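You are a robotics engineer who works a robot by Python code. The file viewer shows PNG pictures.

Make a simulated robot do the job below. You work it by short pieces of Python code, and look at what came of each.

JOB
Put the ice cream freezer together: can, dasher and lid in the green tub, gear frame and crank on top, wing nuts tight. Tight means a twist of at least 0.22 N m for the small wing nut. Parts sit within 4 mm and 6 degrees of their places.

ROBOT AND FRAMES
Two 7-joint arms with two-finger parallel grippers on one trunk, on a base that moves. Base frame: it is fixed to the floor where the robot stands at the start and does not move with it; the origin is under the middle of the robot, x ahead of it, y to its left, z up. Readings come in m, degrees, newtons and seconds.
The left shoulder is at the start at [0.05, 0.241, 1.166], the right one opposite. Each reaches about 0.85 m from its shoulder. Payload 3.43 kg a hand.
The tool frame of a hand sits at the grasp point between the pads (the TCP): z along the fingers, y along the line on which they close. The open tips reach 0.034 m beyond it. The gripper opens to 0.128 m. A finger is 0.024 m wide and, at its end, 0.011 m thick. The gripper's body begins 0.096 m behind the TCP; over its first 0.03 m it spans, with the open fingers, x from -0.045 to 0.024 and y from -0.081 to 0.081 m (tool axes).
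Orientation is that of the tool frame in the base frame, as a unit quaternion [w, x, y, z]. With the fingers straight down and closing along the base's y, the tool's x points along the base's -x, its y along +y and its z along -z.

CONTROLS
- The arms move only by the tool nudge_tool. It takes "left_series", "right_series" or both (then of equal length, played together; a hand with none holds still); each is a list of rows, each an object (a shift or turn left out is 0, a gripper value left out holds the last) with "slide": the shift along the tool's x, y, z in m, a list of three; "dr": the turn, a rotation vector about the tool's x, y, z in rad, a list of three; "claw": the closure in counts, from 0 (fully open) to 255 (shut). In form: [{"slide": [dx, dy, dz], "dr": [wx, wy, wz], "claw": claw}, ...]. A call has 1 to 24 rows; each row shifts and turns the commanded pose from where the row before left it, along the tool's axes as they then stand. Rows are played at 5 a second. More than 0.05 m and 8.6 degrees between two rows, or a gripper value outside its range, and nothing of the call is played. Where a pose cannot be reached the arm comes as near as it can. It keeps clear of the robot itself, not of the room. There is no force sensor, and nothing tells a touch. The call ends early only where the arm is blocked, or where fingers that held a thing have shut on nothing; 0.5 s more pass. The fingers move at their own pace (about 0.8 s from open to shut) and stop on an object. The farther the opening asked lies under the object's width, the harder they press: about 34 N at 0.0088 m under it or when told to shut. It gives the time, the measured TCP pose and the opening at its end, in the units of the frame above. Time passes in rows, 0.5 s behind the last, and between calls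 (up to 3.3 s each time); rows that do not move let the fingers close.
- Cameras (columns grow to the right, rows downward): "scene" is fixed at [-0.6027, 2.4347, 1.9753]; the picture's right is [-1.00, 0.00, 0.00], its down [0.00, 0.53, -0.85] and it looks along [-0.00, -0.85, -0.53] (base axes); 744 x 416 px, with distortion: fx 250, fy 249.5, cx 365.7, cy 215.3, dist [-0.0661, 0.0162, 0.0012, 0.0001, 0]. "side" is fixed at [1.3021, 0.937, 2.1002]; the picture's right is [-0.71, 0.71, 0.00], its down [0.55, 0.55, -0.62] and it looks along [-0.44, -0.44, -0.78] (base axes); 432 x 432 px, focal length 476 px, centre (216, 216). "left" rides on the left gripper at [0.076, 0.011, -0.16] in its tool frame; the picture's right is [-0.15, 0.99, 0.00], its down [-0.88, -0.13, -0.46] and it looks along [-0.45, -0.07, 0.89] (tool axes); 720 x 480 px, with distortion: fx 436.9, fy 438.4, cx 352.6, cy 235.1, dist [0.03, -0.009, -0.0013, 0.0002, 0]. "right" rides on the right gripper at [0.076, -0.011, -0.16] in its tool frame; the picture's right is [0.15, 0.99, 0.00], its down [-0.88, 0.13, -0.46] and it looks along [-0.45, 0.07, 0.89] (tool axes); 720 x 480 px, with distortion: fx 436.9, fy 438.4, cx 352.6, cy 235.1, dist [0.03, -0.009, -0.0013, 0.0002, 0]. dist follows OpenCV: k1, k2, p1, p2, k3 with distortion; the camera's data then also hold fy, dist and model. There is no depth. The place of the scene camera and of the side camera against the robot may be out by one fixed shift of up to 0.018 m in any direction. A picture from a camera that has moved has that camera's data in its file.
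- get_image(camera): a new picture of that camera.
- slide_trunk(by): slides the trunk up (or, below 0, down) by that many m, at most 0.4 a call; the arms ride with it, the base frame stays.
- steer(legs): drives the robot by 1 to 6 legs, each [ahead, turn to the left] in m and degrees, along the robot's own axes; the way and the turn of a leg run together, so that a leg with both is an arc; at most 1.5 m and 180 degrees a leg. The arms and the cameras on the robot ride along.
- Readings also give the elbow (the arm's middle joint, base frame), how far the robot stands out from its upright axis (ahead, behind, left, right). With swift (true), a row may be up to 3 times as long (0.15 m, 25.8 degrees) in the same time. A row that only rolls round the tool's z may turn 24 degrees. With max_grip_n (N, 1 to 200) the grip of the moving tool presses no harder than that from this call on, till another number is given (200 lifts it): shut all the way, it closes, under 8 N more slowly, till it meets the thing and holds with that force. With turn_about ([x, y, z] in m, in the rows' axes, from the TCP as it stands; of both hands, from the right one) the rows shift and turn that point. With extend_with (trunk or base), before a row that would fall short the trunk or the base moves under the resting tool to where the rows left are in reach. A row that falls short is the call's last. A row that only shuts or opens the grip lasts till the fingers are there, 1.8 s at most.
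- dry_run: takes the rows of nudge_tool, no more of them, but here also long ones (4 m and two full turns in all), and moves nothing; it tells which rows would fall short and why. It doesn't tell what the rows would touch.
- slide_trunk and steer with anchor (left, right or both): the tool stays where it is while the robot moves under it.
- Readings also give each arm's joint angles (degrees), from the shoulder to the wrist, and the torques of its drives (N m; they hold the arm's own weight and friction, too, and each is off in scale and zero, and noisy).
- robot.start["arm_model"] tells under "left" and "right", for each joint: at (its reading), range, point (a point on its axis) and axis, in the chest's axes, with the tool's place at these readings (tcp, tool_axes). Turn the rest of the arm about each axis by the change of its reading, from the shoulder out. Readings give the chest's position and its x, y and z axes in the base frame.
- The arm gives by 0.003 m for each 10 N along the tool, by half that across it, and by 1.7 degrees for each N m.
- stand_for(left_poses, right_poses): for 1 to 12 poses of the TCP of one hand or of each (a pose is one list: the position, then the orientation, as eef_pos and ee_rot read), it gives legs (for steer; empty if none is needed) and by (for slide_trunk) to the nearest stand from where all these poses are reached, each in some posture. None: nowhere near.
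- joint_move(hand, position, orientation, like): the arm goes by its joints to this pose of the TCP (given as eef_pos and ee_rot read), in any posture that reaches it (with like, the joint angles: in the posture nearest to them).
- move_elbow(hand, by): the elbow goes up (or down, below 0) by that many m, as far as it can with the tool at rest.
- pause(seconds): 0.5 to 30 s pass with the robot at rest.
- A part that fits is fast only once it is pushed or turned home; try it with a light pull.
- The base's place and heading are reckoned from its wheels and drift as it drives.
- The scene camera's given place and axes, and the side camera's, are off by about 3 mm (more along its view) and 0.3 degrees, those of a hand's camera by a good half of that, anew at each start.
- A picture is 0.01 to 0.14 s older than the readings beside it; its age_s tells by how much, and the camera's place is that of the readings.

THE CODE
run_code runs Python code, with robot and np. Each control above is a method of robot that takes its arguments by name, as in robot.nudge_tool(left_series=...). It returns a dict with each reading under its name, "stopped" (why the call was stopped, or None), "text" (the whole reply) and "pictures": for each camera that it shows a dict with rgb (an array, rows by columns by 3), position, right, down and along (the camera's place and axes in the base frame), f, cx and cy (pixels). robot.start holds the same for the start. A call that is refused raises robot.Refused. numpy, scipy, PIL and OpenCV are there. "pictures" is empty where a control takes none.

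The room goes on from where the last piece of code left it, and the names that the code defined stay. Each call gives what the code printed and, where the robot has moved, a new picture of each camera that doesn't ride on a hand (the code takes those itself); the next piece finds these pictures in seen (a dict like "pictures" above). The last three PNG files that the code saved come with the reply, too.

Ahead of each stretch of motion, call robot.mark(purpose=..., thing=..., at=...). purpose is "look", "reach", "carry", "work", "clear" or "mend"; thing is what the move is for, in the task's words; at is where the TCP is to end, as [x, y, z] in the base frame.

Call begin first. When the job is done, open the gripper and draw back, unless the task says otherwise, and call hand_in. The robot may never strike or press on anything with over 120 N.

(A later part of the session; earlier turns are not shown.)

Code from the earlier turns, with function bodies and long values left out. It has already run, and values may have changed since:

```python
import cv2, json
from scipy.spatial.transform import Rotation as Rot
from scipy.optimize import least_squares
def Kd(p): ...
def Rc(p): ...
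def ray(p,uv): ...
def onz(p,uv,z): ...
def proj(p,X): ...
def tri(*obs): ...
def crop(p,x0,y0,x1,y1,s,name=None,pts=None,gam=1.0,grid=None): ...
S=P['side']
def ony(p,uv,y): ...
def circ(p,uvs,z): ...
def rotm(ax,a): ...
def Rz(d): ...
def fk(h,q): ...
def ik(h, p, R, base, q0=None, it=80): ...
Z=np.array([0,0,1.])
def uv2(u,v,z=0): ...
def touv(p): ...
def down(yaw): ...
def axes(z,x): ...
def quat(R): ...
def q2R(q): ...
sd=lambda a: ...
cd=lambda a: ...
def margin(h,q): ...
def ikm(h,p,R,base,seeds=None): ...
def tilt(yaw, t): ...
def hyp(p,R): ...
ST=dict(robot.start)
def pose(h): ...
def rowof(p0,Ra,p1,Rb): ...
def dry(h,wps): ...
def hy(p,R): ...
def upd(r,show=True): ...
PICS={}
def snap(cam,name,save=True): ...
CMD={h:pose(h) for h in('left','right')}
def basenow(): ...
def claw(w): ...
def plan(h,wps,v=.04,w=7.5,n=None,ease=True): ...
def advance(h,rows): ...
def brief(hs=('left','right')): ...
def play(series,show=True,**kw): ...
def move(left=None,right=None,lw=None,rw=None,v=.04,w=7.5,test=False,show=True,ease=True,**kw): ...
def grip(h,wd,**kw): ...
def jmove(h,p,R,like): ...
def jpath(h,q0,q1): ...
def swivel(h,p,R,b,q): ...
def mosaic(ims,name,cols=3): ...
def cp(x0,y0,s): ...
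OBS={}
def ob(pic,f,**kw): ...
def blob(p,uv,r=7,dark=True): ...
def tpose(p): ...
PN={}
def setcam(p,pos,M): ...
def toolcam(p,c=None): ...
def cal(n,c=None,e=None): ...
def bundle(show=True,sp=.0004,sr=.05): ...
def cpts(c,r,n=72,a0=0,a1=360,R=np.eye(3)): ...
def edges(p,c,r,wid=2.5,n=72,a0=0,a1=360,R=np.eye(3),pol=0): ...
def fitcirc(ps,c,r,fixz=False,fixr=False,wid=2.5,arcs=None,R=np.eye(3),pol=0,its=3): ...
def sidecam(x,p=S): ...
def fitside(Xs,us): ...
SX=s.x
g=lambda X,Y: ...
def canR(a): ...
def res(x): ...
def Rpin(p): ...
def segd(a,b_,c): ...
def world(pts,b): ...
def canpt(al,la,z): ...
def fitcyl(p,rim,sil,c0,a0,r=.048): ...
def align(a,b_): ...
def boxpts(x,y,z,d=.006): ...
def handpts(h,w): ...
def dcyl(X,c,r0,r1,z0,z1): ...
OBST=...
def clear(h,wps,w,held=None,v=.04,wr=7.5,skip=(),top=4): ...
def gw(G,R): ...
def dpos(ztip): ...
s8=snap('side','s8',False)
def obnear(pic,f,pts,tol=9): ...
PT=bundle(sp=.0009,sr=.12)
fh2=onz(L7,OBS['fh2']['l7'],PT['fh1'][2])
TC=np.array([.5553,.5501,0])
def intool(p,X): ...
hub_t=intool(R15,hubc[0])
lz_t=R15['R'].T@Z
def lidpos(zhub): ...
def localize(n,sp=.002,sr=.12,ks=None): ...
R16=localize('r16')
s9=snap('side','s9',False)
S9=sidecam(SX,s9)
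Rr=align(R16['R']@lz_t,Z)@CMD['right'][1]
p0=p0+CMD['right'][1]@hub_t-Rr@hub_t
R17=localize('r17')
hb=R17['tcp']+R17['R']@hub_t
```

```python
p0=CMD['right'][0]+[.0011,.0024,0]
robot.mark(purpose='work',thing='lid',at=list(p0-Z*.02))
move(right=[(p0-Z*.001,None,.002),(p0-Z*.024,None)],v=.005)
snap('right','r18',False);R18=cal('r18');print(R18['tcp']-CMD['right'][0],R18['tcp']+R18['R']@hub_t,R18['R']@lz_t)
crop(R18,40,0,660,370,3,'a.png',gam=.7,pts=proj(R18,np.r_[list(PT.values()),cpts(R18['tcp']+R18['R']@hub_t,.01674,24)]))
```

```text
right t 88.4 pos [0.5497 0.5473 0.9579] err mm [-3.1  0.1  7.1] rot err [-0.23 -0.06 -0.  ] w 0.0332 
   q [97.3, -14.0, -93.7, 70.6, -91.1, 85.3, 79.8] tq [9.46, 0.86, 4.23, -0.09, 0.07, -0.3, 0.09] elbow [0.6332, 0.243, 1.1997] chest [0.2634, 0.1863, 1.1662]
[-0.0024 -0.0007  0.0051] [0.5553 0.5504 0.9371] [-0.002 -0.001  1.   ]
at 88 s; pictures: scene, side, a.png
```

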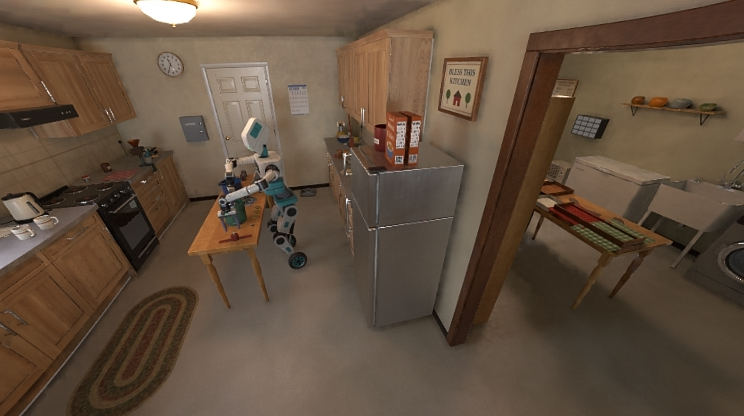

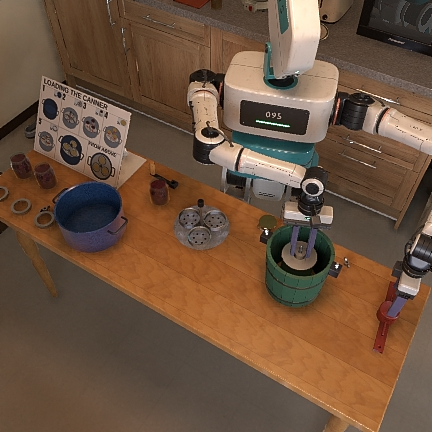

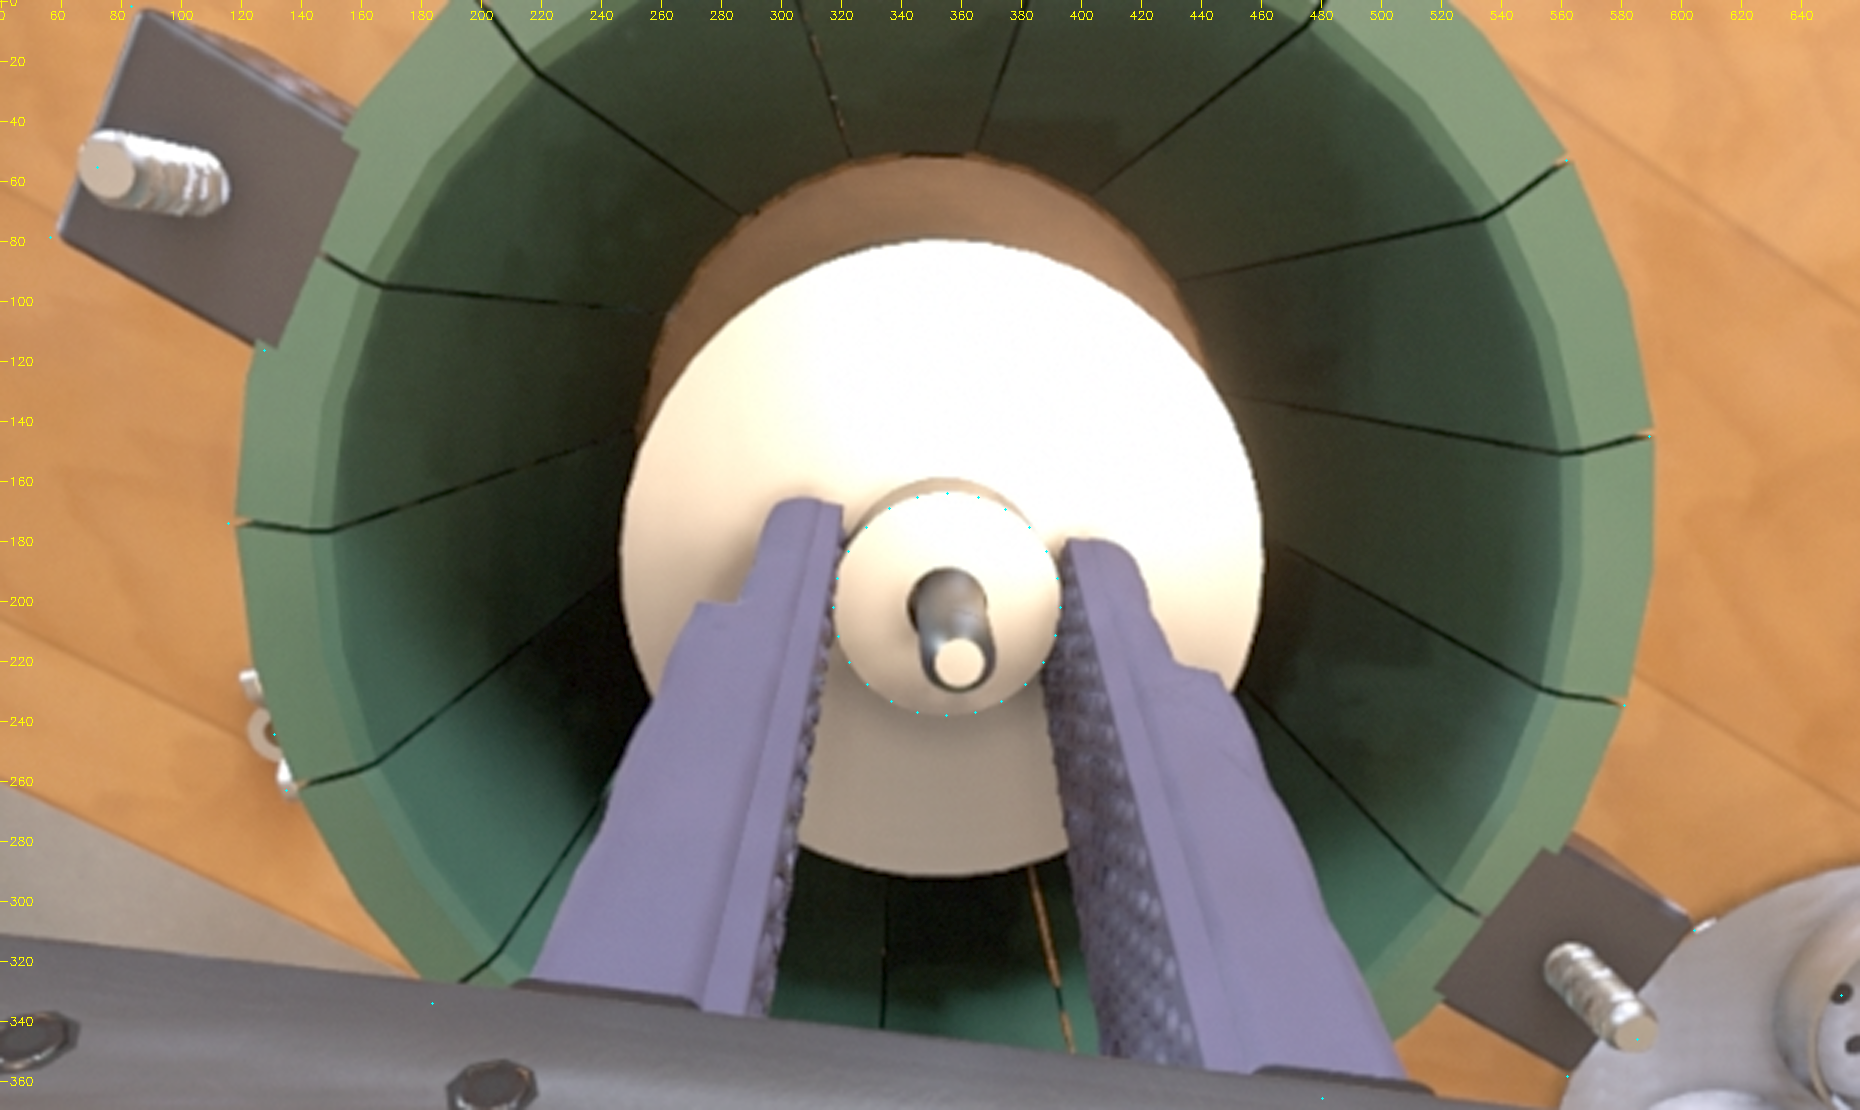

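```python
def track(src,dst,ks=None,r=11,search=14,verbose=False):
    # carries landmark pixels from picture src to a similar picture dst
    A,Bp=PICS[src]['rgb'],PICS[dst]['rgb'];pa,pb=cal(src),cal(dst)
    for k in ks or [k for k in OBS if src in OBS[k] and k in PT]:
        X=PT[k];Q=np.array([X,X+[.005,0,0],X+[0,.005,0]]);ua=proj(pa,Q);ua+=OBS[k][src]-ua[0];ub=proj(pb,Q)
        if not(r<ub[0,0]<720-r and r<ub[0,1]<480-r):continue
        M=cv2.getAffineTransform(np.float32(ua),np.float32(ub-ub[0]+r));T=cv2.warpAffine(A,M,(2*r+1,2*r+1),flags=cv2.INTER_CUBIC,borderMode=cv2.BORDER_REPLICATE)
        W=cv2.getRectSubPix(Bp,(2*(r+search)+1,)*2,tuple(map(float,ub[0])))
        c=cv2.matchTemplate(W,T,cv2.TM_CCOEFF_NORMED);j,i=np.unravel_index(c.argmax(),c.shape)
        if c.max()<.85 or min(i,j)==0 or max(i,j)==2*search:continue
        sub=lambda a,b_,d:(a-d)/(2*(a-2*b_+d))
        OBS[k][dst]=ub[0]+[i-search+sub(*c[j,i-1:i+2]),j-search+sub(*c[j-1:j+2,i])]
    print([k for k in OBS if dst in OBS[k]]);return localize(dst)
obnear('r18',cp(40,0,3),[(106,169),(1635,1031),(58,234),(233,520),(1626,701),(1654,432),(1569,157),(277,348)],tol=10)
R18=localize('r18');print(R18['tcp']+R18['R']@hub_t)
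p1=CMD['right'][0].copy()
move(right=[(p1-Z*.009,None)],v=.004)
snap('right','r19',False);R19=track('r18','r19');print(R19['tcp']+R19['R']@hub_t)
move(right=[(p1+Z*.011,None)],v=.005)
snap('right','r20',False);R20=track('r18','r20');print(R20['tcp']+R20['R']@hub_t)
mosaic([crop(p,300,145,410,255,5,gam=1.5) for p in(R18,R19,R20)],'a.png')
```

```text
sL 2.9; sR 3.0; eLn 2.9; k9 2.0; k1 1.7; k2 2.2; k3 1.4; eLi 4.1; 
loc r18 [-0.75  0.21  0.93] [-0.13  0.09 -0.04] rms px 0.72
[0.5545 0.5506 0.938 ]
right t 89.4 pos [0.5512 0.5467 0.9552] err mm [-1.6 -0.5 13.4] rot err [ 0.1  -0.31 -0.1 ] w 0.0335 
   q [97.0, -13.9, -94.1, 71.1, -91.8, 84.7, 80.4] tq [5.08, 0.59, 0.83, 0.9, 0.66, -0.31, 0.06] elbow [0.6338, 0.2428, 1.1982] chest [0.2643, 0.1845, 1.1644]
['k1', 'k2', 'k3', 'k9', 'sR', 'sL', 'eLn', 'eLi']
loc r19 [-0.45  0.35  0.93] [-0.19  0.04 -0.07] rms px 0.79
[0.5546 0.5507 0.9352]
right t 90.9 pos [0.5515 0.5465 0.9623] err mm [-1.3 -0.7  0.5] rot err [-0.31  0.15  0.  ] w 0.0334 
   q [97.9, -14.0, -93.2, 70.3, -90.6, 85.8, 79.4] tq [14.17, 1.9, 7.3, -0.19, -0.12, -0.02, 0.03] elbow [0.6345, 0.2443, 1.2027] chest [0.2642, 0.1862, 1.1654]
['k1', 'k2', 'k3', 'k9', 'sR', 'sL', 'eLn', 'eLi']
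loc r20 [ 0.09 -0.85  0.02] [-0.14  0.06 -0.04] rms px 0.71
[0.5557 0.5513 0.9436]
at 91 s; pictures: scene, side, a.png
```

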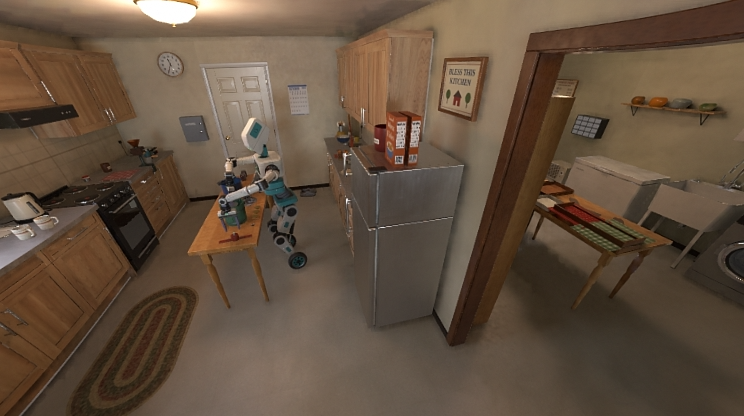

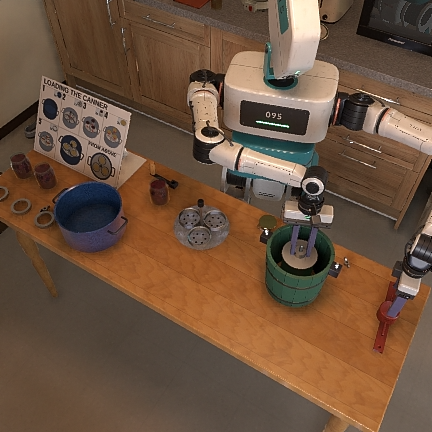

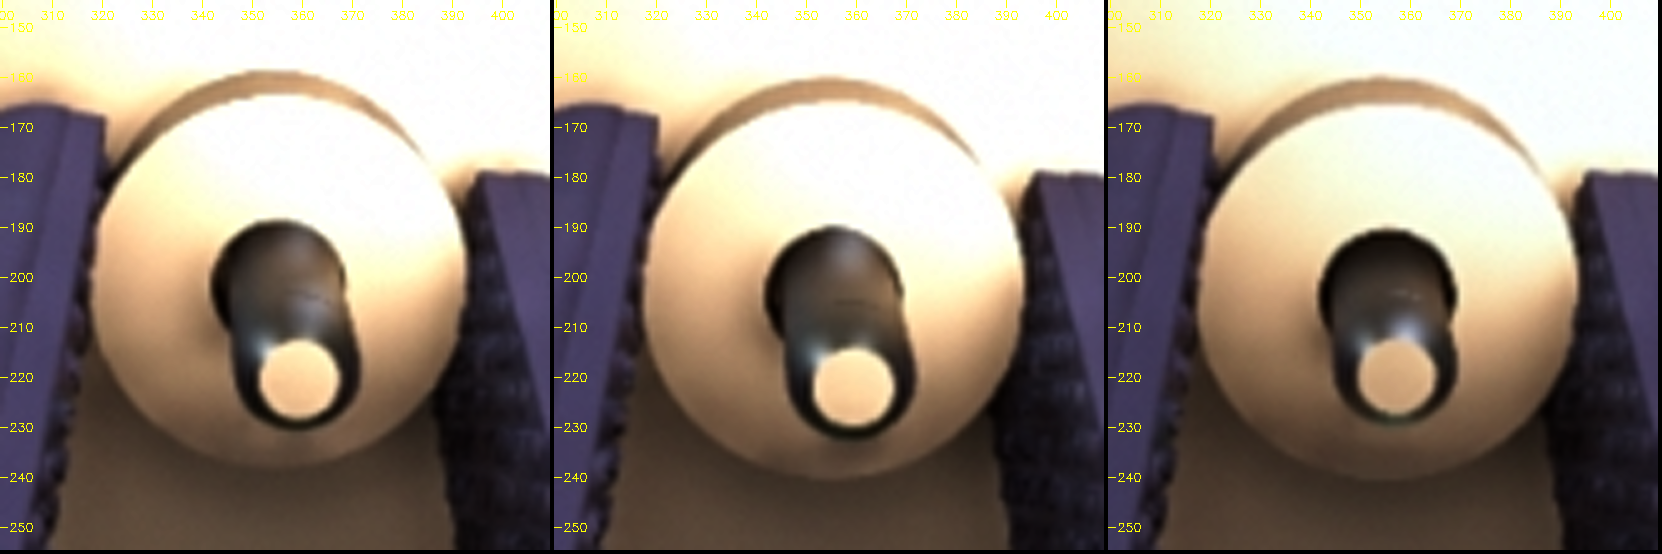

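```python
def flat(p,uv,r=.003):
    # depth of the dasher's flat tip from its size
    X=onz(p,uv,.9675);return fitcirc([p],X,r,fixz=True,wid=3,pol=-1)
def lidtop(p):
    c=p['tcp']+p['R']@hub_t-Z*.017;return fitcirc([p],c,.0514,fixr=True,wid=4,pol=-1)
for p,uv in((R18,(359.3,220.5)),(R19,(359.3,222)),(R20,(357.3,220))):print(flat(p,uv),lidtop(p))
robot.mark(purpose='work',thing='lid',at=list(p1))
move(right=[(p1+Z*.024,None)],v=.007,show=False)
move(right=[(p1+Z*.002,None,.007),(p1-Z*.020,None)],v=.004)
snap('right','r21',False);R21=track('r18','r21');print(R21['tcp']+R21['R']@hub_t,flat(R21,(359.3,222)),lidtop(R21))
```

```text
(array([0.5548, 0.55  , 0.9675]), 0.00309, 0.07, [72]) (array([0.5545, 0.5505, 0.9198]), 0.0514, 0.09, [59])
(array([0.5548, 0.55  , 0.9675]), 0.00307, 0.09, [72]) (array([0.5545, 0.5505, 0.9199]), 0.0514, 0.1, [58])
(array([0.5547, 0.5502, 0.9675]), 0.00311, 0.1, [68]) (array([0.5554, 0.5509, 0.9288]), 0.0514, 0.09, [57])
right t 94.0 pos [0.5502 0.547  0.9537] err mm [-2.6 -0.2 22.9] rot err [ 0.22 -0.63 -0.22] w 0.0334 
   q [96.8, -14.2, -94.3, 70.5, -91.9, 84.6, 80.1] tq [-2.02, -0.44, -5.47, 0.7, 1.0, -0.97, 0.05] elbow [0.6316, 0.2449, 1.2008] chest [0.2627, 0.1832, 1.165]
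['k1', 'k2', 'k3', 'k9', 'sR', 'sL', 'eLn', 'eLi']
loc r21 [-0.07  0.69 -0.22] [-0.22  0.06  0.01] rms px 0.84
[0.5553 0.551  0.934 ] (array([0.5546, 0.5502, 0.9675]), 0.0031, 0.0, [72]) (array([0.555 , 0.5507, 0.9199]), 0.0514, 0.1, [57])
at 94 s; pictures: scene, side
```

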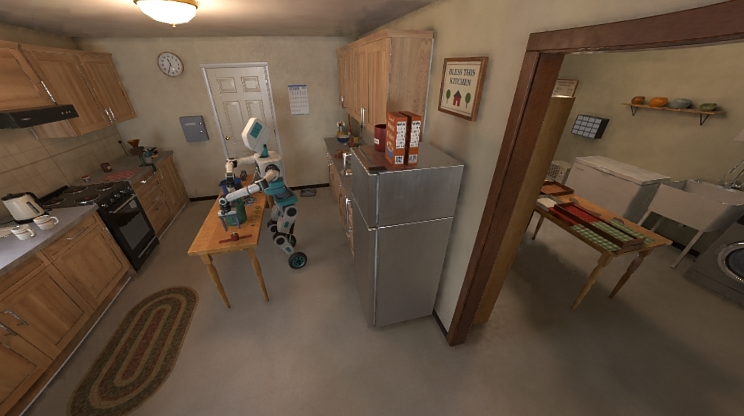

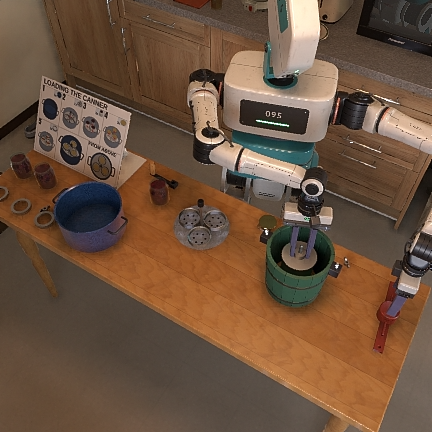

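```python
move(right=[(p1+Z*.008,None)],v=.007)
snap('right','r22',False);R22=track('r18','r22');print(flat(R22,(358.5,222)),lidtop(R22))
s10=snap('side','s10',False)
mosaic([crop(s8,275,228,325,282,12),crop(s10,275,228,325,282,12)],'a.png',2)
```

```text
right t 95.6 pos [0.5511 0.5472 0.9606] err mm [-1.7 -0.   1.8] rot err [-0.42  0.11  0.1 ] w 0.0334 
   q [97.7, -14.0, -93.4, 70.4, -90.7, 85.6, 79.5] tq [13.83, 1.64, 7.47, 0.4, -0.15, -0.07, 0.07] elbow [0.6332, 0.2442, 1.2027] chest [0.2645, 0.1868, 1.1654]
['k1', 'k2', 'k3', 'k9', 'sR', 'sL', 'eLn', 'eLi']
loc r22 [ 0.85 -1.46 -0.55] [-0.32  0.03 -0.04] rms px 0.64
(array([0.5548, 0.5501, 0.9675]), 0.00311, 0.09, [70]) (array([0.555 , 0.5505, 0.9276]), 0.0514, 0.11, [57])
at 96 s; pictures: scene, side, a.png
```

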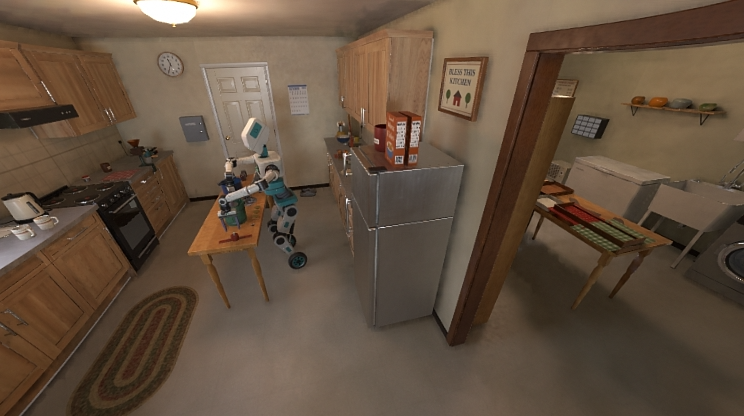

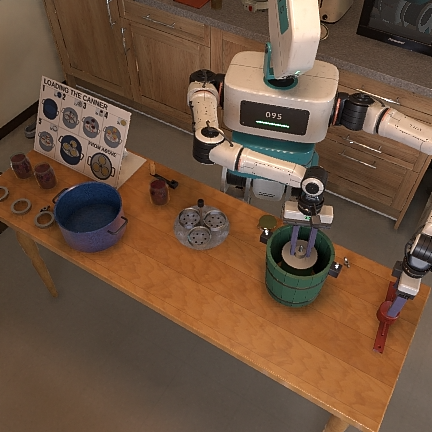

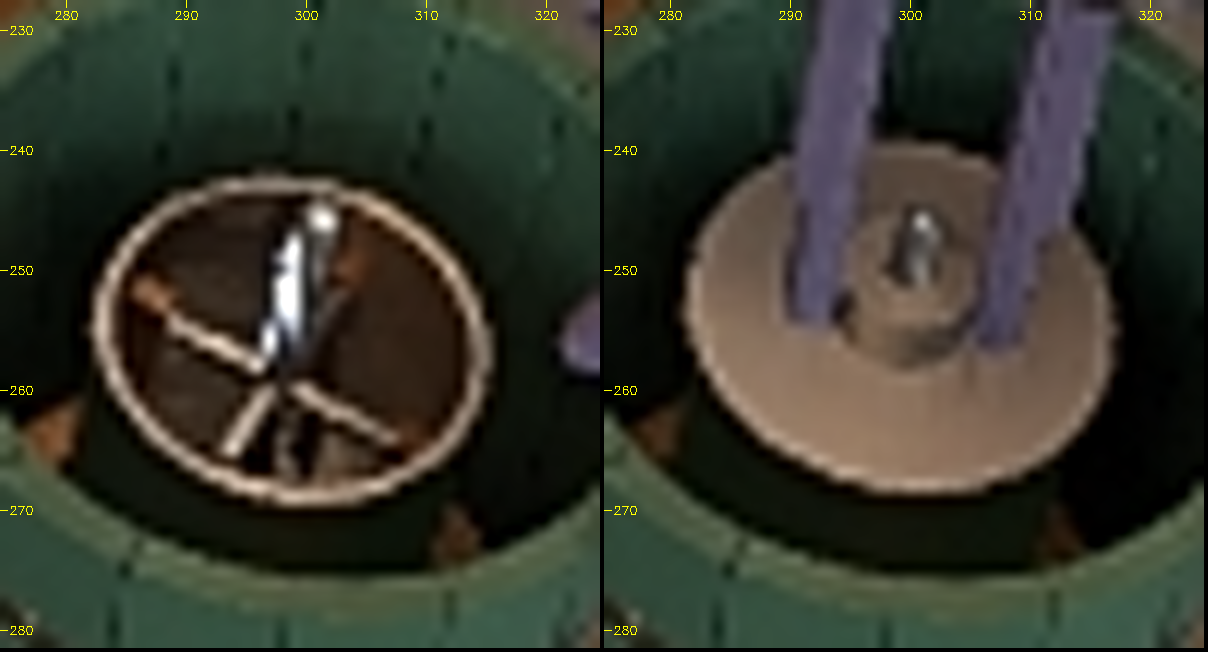

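```python
move(right=[(p1-Z*.006,None)],v=.005)
snap('right','r23',False);R23=track('r18','r23');print(lidtop(R23))
robot.mark(purpose='clear',thing='lid',at=list(p1+Z*.09))
play({'right':[dict(rowof(*CMD['right'],p1+Z*.002,CMD['right'][1]),claw=claw(.052)),{},{}]},show=False)
move(right=[(p1+Z*.085,None)],v=.03)
snap('right','r24');R24=track('r16','r24');print(fitcirc([R24],TC+Z*.92,.0514,fixr=True,wid=4,pol=-1))
SC=sidecam(SX,S)
print('hub',onz(SC,(173.4,182),.782),'handle',onz(SC,(151.5,162.5),.832),'jar',onz(SC,(157.8,184),.845),onz(SC,(159.5,197),.755))
print('card',onz(SC,(146,160),.757),onz(SC,(117,188),.757),onz(SC,(33,150),.757))
a,b_=onz(SC,(146,160),.757),onz(SC,(117,188),.757);n=np.cross(a-b_,Z);n/=np.linalg.norm(n);v=ray(SC,(131,113));print('card top',SC['position']+v*((a-SC['position'])@n)/(v@n))
```

```text
right t 96.7 pos [0.5511 0.5462 0.9535] err mm [-1.7 -1.   8.7] rot err [-0.1  -0.14  0.11] w 0.0334 
   q [96.9, -13.9, -94.1, 70.7, -91.5, 84.8, 79.9] tq [8.35, 0.65, 2.03, 0.84, 0.45, 0.13, 0.16] elbow [0.6333, 0.2428, 1.1999] chest [0.264, 0.186, 1.1644]
['k1', 'k2', 'k3', 'k9', 'sL', 'eLn', 'eLi']
loc r23 [0.22 0.19 0.47] [-0.03 -0.01 -0.11] rms px 0.8
(array([0.5553, 0.5504, 0.9197]), 0.0514, 0.09, [57])
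right t 98.5 pos [0.5509 0.5487 1.038 ] err mm [-1.9  1.5  2.2] rot err [-0.1  -0.14  0.11] w 0.0523 
   q [104.9, -14.8, -87.3, 66.4, -85.9, 92.2, 76.5] tq [13.19, 2.13, 6.69, -0.54, -0.11, -0.12, 0.08] elbow [0.6255, 0.2406, 1.2435] chest [0.2638, 0.1874, 1.165]
['k1', 'k2', 'k3', 'k4', 'k7', 'k9', 'k10', 'k14', 'sR', 'sL', 'eRf', 'eLn', 'eLf', 'k13', 'nutL']
loc r24 [-1.04 -0.24  0.31] [ 0.05  0.09 -0.14] rms px 0.41
(array([0.5554, 0.5503, 0.9207]), 0.0514, 0.09, [61])
hub [ 0.5582 -0.0318  0.782 ] handle [ 0.5804 -0.1257  0.832 ] jar [ 0.6393 -0.0157  0.845 ] [ 0.63   -0.0303  0.755 ]
card [ 0.5455 -0.2155  0.757 ] [ 0.7178 -0.1742  0.757 ] [ 0.8389 -0.5755  0.757 ]
card top [ 0.5819 -0.2068  1.0176]
at 98 s; pictures: scene, side, r24.png
```

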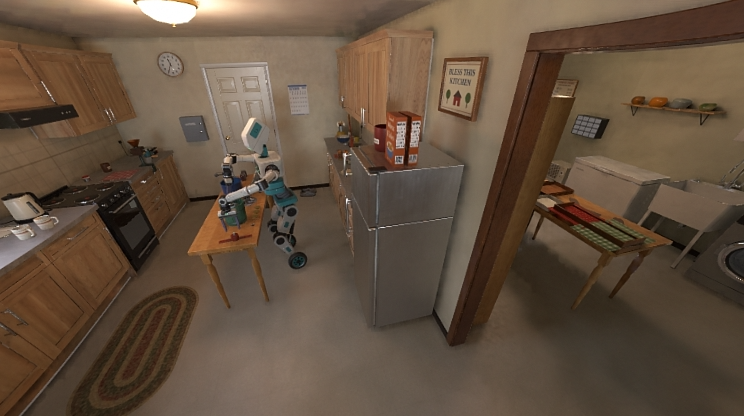

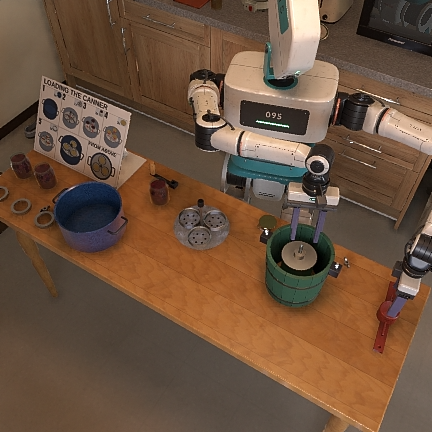

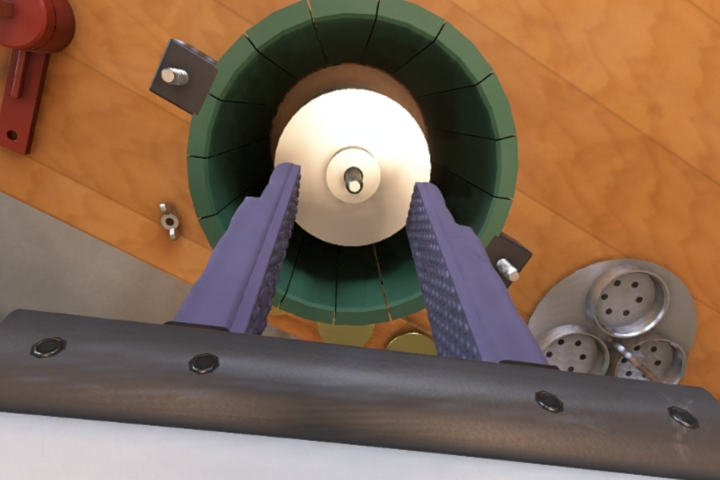

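```python
L15=cal('l15')
ob('l15',None,fh1=blob(L15,(182,163),12),fh2=blob(L15,(538,110),12))
crop(L15,145,70,575,215,4,'a.png',gam=.7,pts=proj(L15,[PT['sq'],PT['fh1'],fh2]))
ob('l15',None,sq=blob(L15,(356,166),19,dark=False))
PT=bundle(sp=.001,sr=.1);L15=cal('l15');L7=cal('l7');L2=cal('l2')
print({k:PT[k] for k in('sL','sR','sq','nutL','fh1','fh2')},np.linalg.norm(PT['fh1']-PT['fh2']))
print('rib end',tri((L15,(477,123)),(L7,(380.3,273.5))),tri((L15,(238,157)),(L2,(617.5,60))))
print('housing',fitcirc([L15,L2,cal('l1')],[.4375,.8255,.803],.0296,wid=3))
print('hole',fitcirc([L15,L7],PT['fh1'],.0047),fitcirc([L15,L7],PT['fh2'],.0047))
CH=np.array([.556,-.031,.782]);Rk=tilt(12,-22)
b=basenow();q=np.array(ST['right_joint angles'])
seq=[([.68,.30,1.05],tilt(-85,-14)),([.66,.08,1.02],tilt(-20,-20)),([.61,-.01,.96],Rk),(CH+Z*.07-Rk[:,2]*.02,Rk),(CH-Rk[:,2]*.02,Rk)]
for p,R in seq:
    q,e=ik('right',p,R,b,q);print(np.round(q),round(e,4),world(fk('right',q)[2],b)[[3,5]].ravel())
print(dry('right',seq))
```

```text
{'l1': 0.48, 'l14': 1.03, 'l15': 0.14, 'l2': 0.82, 'l7': 0.39, 'r1': 0.99, 'r10': 0.79, 'r16': 0.72, 'r17': 0.92, 'r18': 0.33, 'r19': 0.44, 'r2': 0.07, 'r20': 0.35, 'r21': 0.71, 'r22': 0.48, 'r23': 0.56, 'r24': 0.61, 'tips': 0.55, 'prior': 0.56} tip [-0.3411  0.7087 -1.009 ]
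left [-2.1309 -0.8736  2.772 ] [ 0.124  -0.116  -0.0525]
right [ 1.5198 -1.5069  0.1124] [-0.0081 -0.099  -0.0692]
l1 [0.44 0.39 1.08] [ 0.03  0.03 -0.02]
l14 [ 0.53  0.22 -0.54] [ 0.01 -0.05  0.01]
l15 [-0.28 -0.37 -0.48] [-0.    0.01 -0.02]
l2 [-0.6   0.19  0.76] [-0.   -0.05  0.04]
l7 [-0.   -0.36 -0.07] [-0.02 -0.    0.04]
r1 [-0.05  0.14 -0.77] [0.05 0.04 0.05]
r10 [ 0.02  0.61 -0.18] [-0.07  0.01 -0.03]
r16 [ 0.53 -1.76 -0.4 ] [-0.01 -0.06  0.03]
r17 [-0.09  0.96 -0.38] [ 0.05 -0.05  0.04]
r18 [-0.63  0.36  0.8 ] [0.02 0.03 0.01]
r19 [-0.31  0.49  0.78] [-0.01  0.02 -0.02]
r2 [-0.14 -0.47  0.09] [-0.01  0.01  0.02]
r20 [ 0.2  -0.69 -0.09] [0.01 0.01 0.  ]
r21 [ 0.11  0.84 -0.41] [-0.01  0.02  0.03]
r22 [ 0.95 -1.38 -0.71] [-0.06 -0.06 -0.01]
r23 [0.34 0.39 0.51] [ 0.    0.   -0.07]
r24 [-1.07 -0.08  0.16] [ 0.08  0.08 -0.07]
{'sL': array([0.5265, 0.6584, 0.9639]), 'sR': array([0.5842, 0.4422, 0.9636]), 'sq': array([0.4373, 0.827 , 0.8236]), 'nutL': array([0.3722, 0.6272, 0.7699]), 'fh1': array([0.3342, 0.7846, 0.7689]), 'fh2': array([0.5406, 0.8693, 0.7691])} 0.22314965562324818
rib end (array([0.5059, 0.8546, 0.775 ]), [array([ 0.5, -0.3]), array([ 0.3, -0.2])]) (array([0.3693, 0.7993, 0.774 ]), [array([0.2, 0. ]), array([ 0.1, -0.1])])
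housing (array([0.4372, 0.8267, 0.801 ]), 0.02984, 0.17, [58, 63, 58])
hole (array([0.3342, 0.7848, 0.7687]), 0.00476, 0.09, [72, 72]) (array([0.5404, 0.8692, 0.7685]), 0.00478, 0.09, [72, 72])
[103.  46. -83. 115. -77.  87.   8.] 0.0 [ 0.7349 -0.0471  1.2181  0.685   0.2431  1.279 ]
[ 93.  84. -77. 126. -60. 100. -81.] 0.0 [ 0.6393 -0.2237  1.1721  0.7359  0.0524  1.2418]
[  81.   99.  -78.  137.  -68.  102. -120.] 0.0 [ 0.5758 -0.2669  1.1733  0.6965  0.0084  1.1788]
[  47.  105.  -73.  142.  -85.   78. -123.] 0.0116 [ 0.56   -0.2707  1.2117  0.6566 -0.0143  1.0879]
[  38.   97.  -79.  137.  -97.   69. -121.] 0.0 [ 0.5919 -0.2577  1.1813  0.6498 -0.011   1.0193]
every row is in reach
at 98 s; pictures: scene, side, a.png
```

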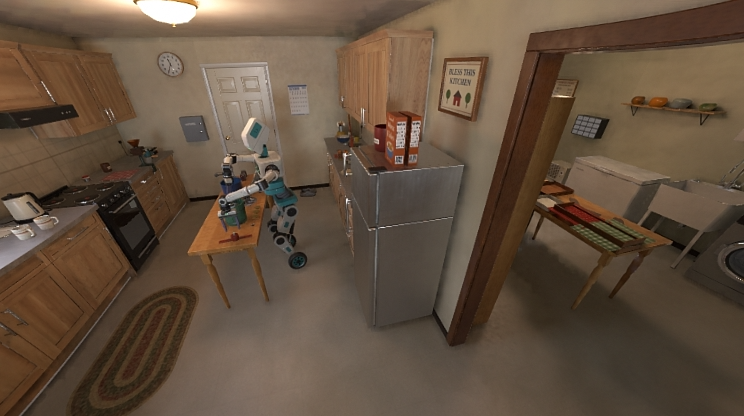

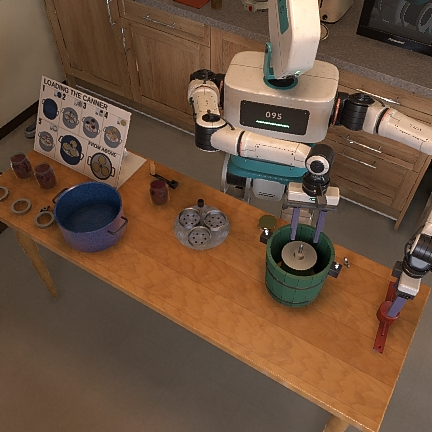

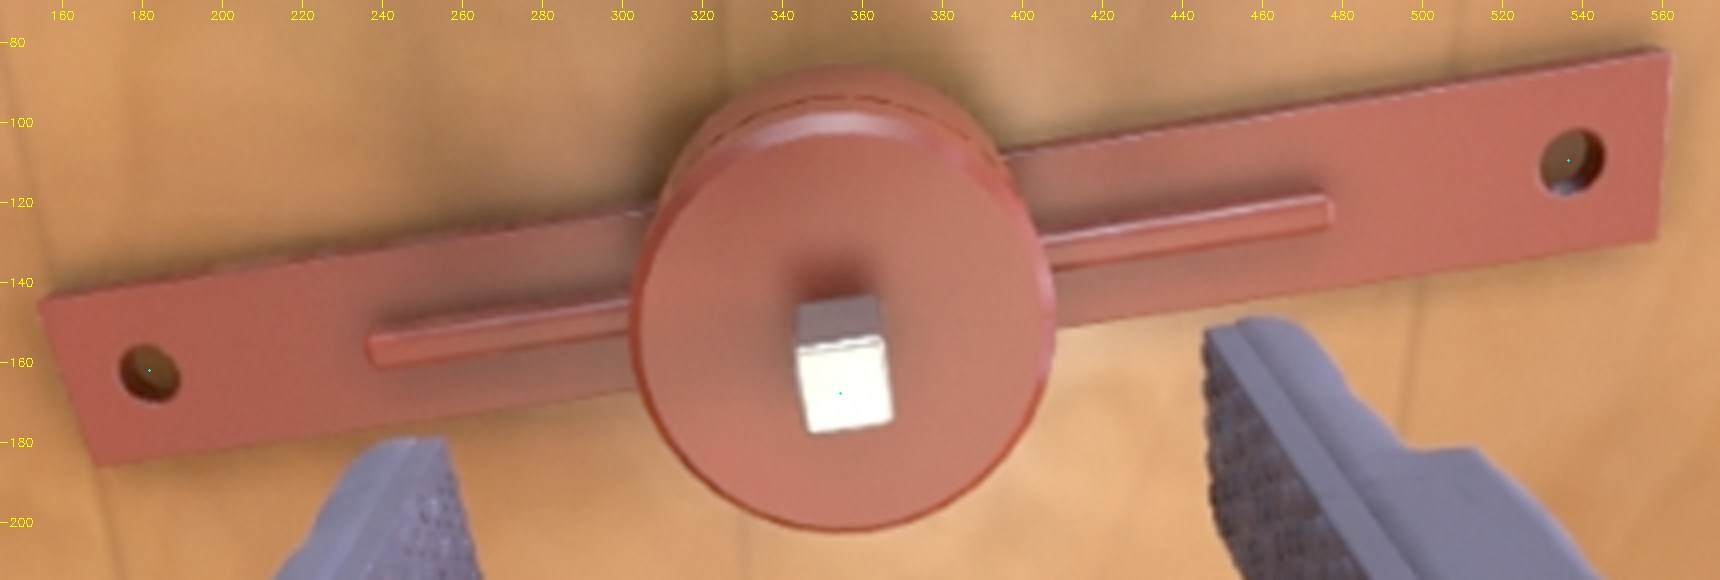

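```python
def both(L,R_,**kw):
    n=max(len(L),len(R_));ser={'left':L+[{} for _ in range(n-len(L))],'right':R_+[{} for _ in range(n-len(R_))]}
    if n<=24:
        t=robot.dry_run(**{h+'_series':r for h,r in ser.items()})['text']
        if 'every row' not in t: print('DRY',t);return False
    return play(ser,**kw)
TC=np.array([*((PT['sL']+PT['sR'])/2)[:2],0])
for k in('lid','hub'):OBST.pop(k)
OBST['lid']=(TC,0,.052,.9,.92);OBST['jar']=([.635,-.022],0,.036,.755,.85)
Rk=tilt(12,-24)
wpR=[([.66,.33,1.06],tilt(-88,-14)),([.66,.10,1.02],tilt(-25,-20)),([.625,.0,.95],Rk)]
clear('right',wpR,.052)
Lr=plan('left',[(np.array([.4375,.827,.8145]),down(292.25))],v=.02)+[{},{},{'claw':255}]
Rr_=plan('right',wpR,w=8.3)
robot.mark(purpose='reach',thing='gear frame',at=[.4375,.827,.8145])
both(Lr,Rr_)
snap('left','l16');snap('right','r25')
```

```text
22 rows [(('finger', 'shaft'), (0.0369, 0)), (('finger', 'sR'), (0.0542, 3)), (('finger', 'tub'), (0.062, 1)), (('finger', 'jar'), (0.0641, 21))]
left t 102.8 pos [0.4386 0.8267 0.815 ] err mm [ 1.1 -0.3  0.5] rot err [-0.06 -0.1  -0.08] w 0.06 
   q [96.3, 60.8, -121.5, 78.9, -81.2, 65.1, 95.5] tq [12.14, -0.48, 6.12, -0.83, -0.01, 0.12, -0.12] elbow [0.1785, 0.726, 1.174] chest [0.2639, 0.1874, 1.1651]
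right t 102.8 pos [ 0.6246 -0.0004  0.9533] err mm [-0.4 -0.4  3.3] rot err [0.04 0.16 0.43] w 0.0523 
   q [71.0, 94.1, -70.8, 132.0, -68.2, 101.9, -120.2] tq [4.6, 2.44, 5.82, 0.76, 0.41, 0.25, 0.07] elbow [0.5972, -0.2565, 1.1707] chest [0.2639, 0.1874, 1.1651]
at 103 s; pictures: scene, side, l16.png, r25.png
```

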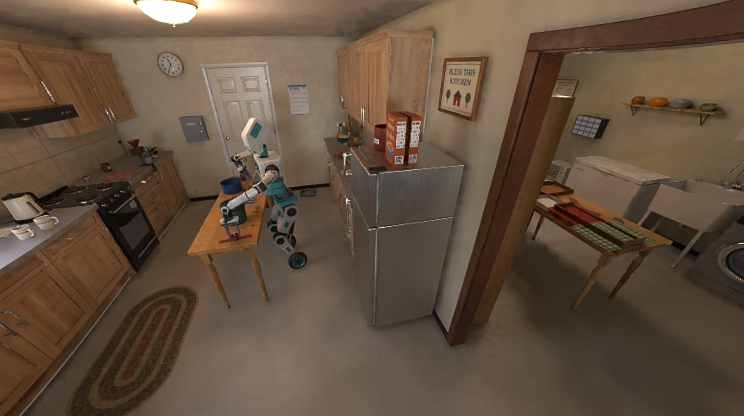

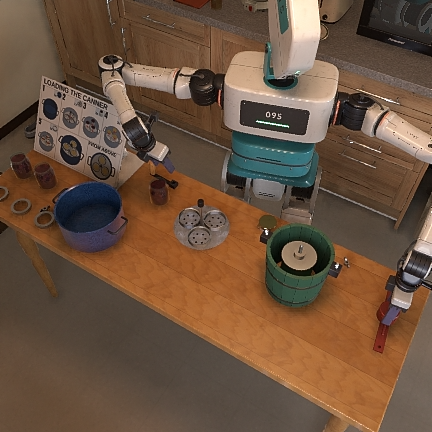

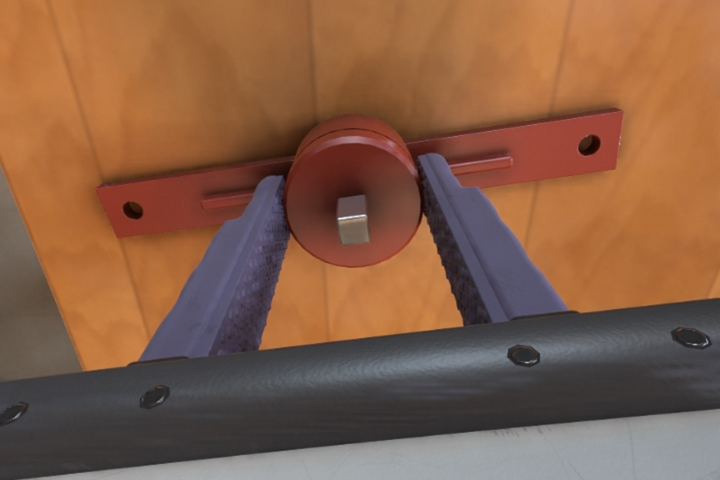

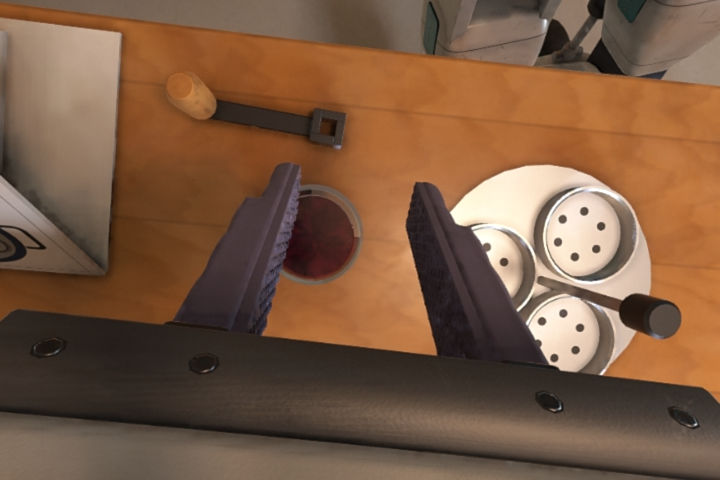

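```python
def holes_t(n,g1=(133,210),g2=(589,145),nz=None):
    p=cal(n);z=p['tcp'][2]-.045
    for _ in range(2):
        a=fitcirc([p],onz(p,g1,z),.0048,fixz=True,wid=3)[0];b_=fitcirc([p],onz(p,g2,z),.0048,fixz=True,wid=3)[0]
        z=p['position'][2]-(p['position'][2]-z)*.2238/np.linalg.norm(a-b_)
    return intool(p,[a,b_])
H16=holes_t('l16');print(H16);fz_t=cal('l16')['R'].T@Z;print(fz_t)
sv=PT['sL']-PT['sR'];shd=np.degrees(np.arctan2(sv[1],sv[0]))
Rf2=down(shd+90);d=Rf2@(H16[0]-H16[1]);Rf2=Rz(shd-np.degrees(np.arctan2(d[1],d[0])))@Rf2
def fpos(zbar): return TC+Z*zbar-Rf2@H16.mean(0)
held=np.r_[boxpts((-.015,.015),(-.128,.128),(.045,.054)),cpts([0,0,.059],.03,16),cpts([0,0,.059],.015,8)]
p0=CMD['left'][0]
wp=[(p0+Z*.04,None,.025),([.45,.80,1.0],down(272)),([.495,.69,1.095],down(235)),(fpos(1.04)+[-.006,.015,0],down(199)),(fpos(1.028),Rf2,.012)]
clear('left',wp,.06,held)
robot.mark(purpose='carry',thing='gear frame',at=list(fpos(.953)))
move(left=wp,v=.035)
snap('left','l17');L17=cal('l17');H17=holes_t('l17');print(H17)
crop(L17,110,0,620,340,3,'a.png',gam=.7,pts=proj(L17,list(PT.values())))
```

```text
[[ 0.0005 -0.1118  0.0455]
 [ 0.0005  0.112   0.046 ]]
[-0.0013  0.0026 -1.    ]
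18 rows [(('held', 'table'), (0.0065, 0)), (('finger', 'table'), (0.0315, 0)), (('held', 'shaft'), (0.0477, 17)), (('held', 'sR'), (0.0548, 17))]
left t 107.1 pos [0.5572 0.5521 1.0725] err mm [ 2.4  1.8 -1.3] rot err [-0.01  0.11  0.24] w 0.06 
   q [118.2, 36.1, -100.5, 99.0, -66.6, 93.1, 44.6] tq [15.75, 0.07, 8.73, -3.57, 0.0, 0.03, -0.07] elbow [0.2876, 0.6837, 1.2862] chest [0.2645, 0.188, 1.166]
[[ 0.0005 -0.112   0.0459]
 [ 0.0006  0.1118  0.0459]]
at 107 s; pictures: scene, side, l17.png, a.png
```

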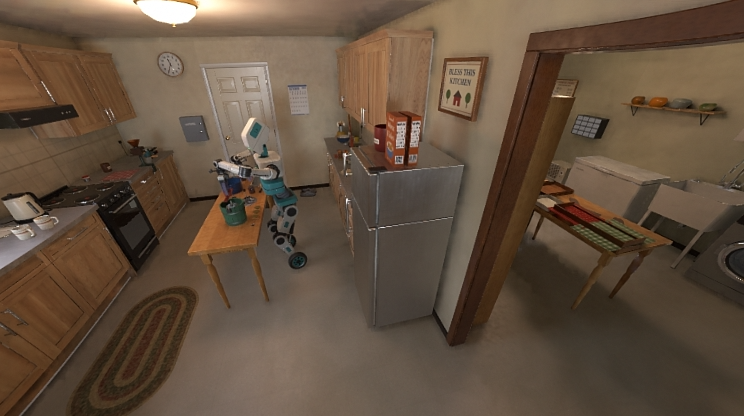

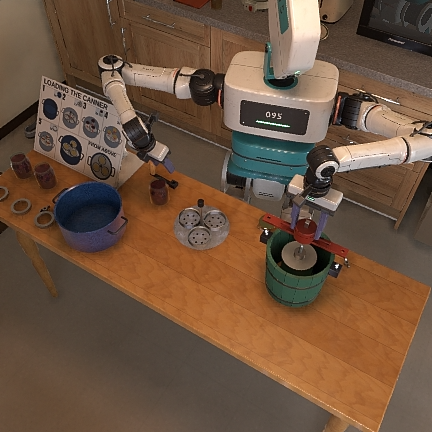

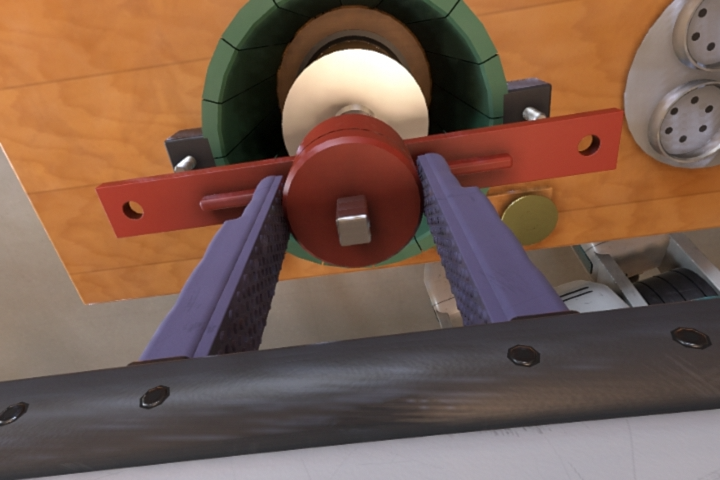

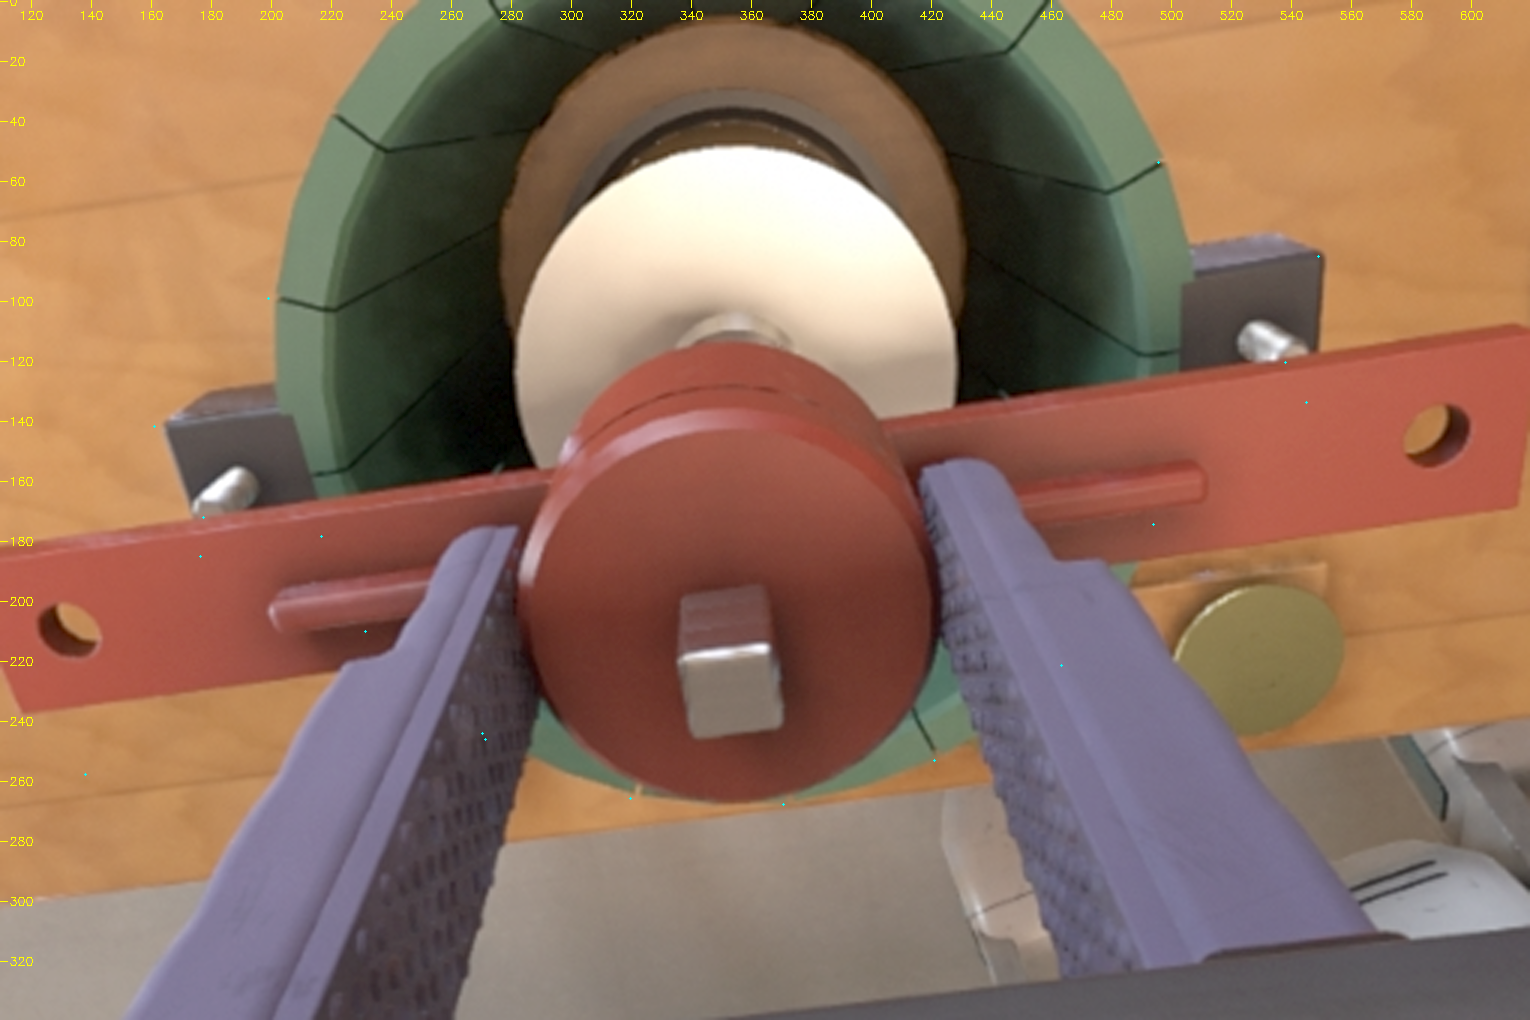

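```python
obnear('l17',cp(110,0,3),[(276,298),(1164,162),(639,795),(936,753),(163,423),(1324,253)])
L17=localize('l17')
def fstate(p,H):
    W=p['tcp']+H@p['R'].T;e=W-[PT['sL'],PT['sR']];d=W[0]-W[1]
    print('holes-studs mm',np.round(e*1000,1),'yaw err',round(np.degrees(np.arctan2(d[1],d[0]))-shd,2),'up',p['R']@fz_t,'tcp-cmd',p['tcp']-CMD['left'][0]);return W
W=fstate(L17,H17)
f=cp(110,0,3);print('stud bases',onz(L17,f(238,485),.9455),onz(L17,f(1260,341),.9455),PT['sL'],PT['sR'])
print('lid',fitcirc([L17],TC+Z*.92,.0514,fixr=True,wid=3,pol=-1,arcs=[(-70,100)]))
def fcorr(W,zbar,g=1):
    d=W[0]-W[1];D=align(d/np.linalg.norm(d),np.array([cd(shd),sd(shd),0]));D=Rot.from_rotvec(Rot.from_matrix(D).as_rotvec()*g).as_matrix()
    p,R=CMD['left'];c=p+R@H17.mean(0);e=TC+Z*zbar-W.mean(0);e[:2]*=g
    return c+e-D@R@H17.mean(0),D@R
pp,RR=fcorr(W,.986)
move(left=[(pp,RR)],v=.012)
snap('left','l18',False);L18=cal('l18');H18=holes_t('l18');print(H18)
crop(L18,90,0,640,340,3,'a.png',gam=.7,pts=proj(L18,list(PT.values())))
```

```text
k7 2.5; k1 1.9; k11 3.2; k13 2.6; eLf 3.1; eRf 2.3; 
loc l17 [-0.33  1.38  1.27] [-0.    0.07 -0.03] rms px 0.63
holes-studs mm [[ 1.2  1.9 63.2]
 [ 2.1  2.1 63.4]] yaw err 0.23 up [ 0.0022 -0.0025  1.    ] tcp-cmd [ 0.0018  0.0017 -0.0008]
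stud bases [0.5268 0.659  0.9455] [0.5839 0.4417 0.9455] [0.5265 0.6584 0.9639] [0.5842 0.4422 0.9636]
lid (array([0.5559, 0.5503, 0.9216]), 0.0514, 0.08, [72])
left t 108.6 pos [0.556  0.55   1.0314] err mm [ 2.8  1.6 -1.3] rot err [ 0.1   0.25 -0.  ] w 0.06 
   q [115.0, 37.0, -103.1, 103.0, -70.2, 88.2, 46.1] tq [15.85, 0.16, 8.93, -2.79, -0.02, 0.02, -0.06] elbow [0.2884, 0.6889, 1.2726] chest [0.2644, 0.1879, 1.166]
[[ 0.0005 -0.112   0.0459]
 [ 0.0006  0.1118  0.0459]]
at 109 s; pictures: scene, side, a.png
```

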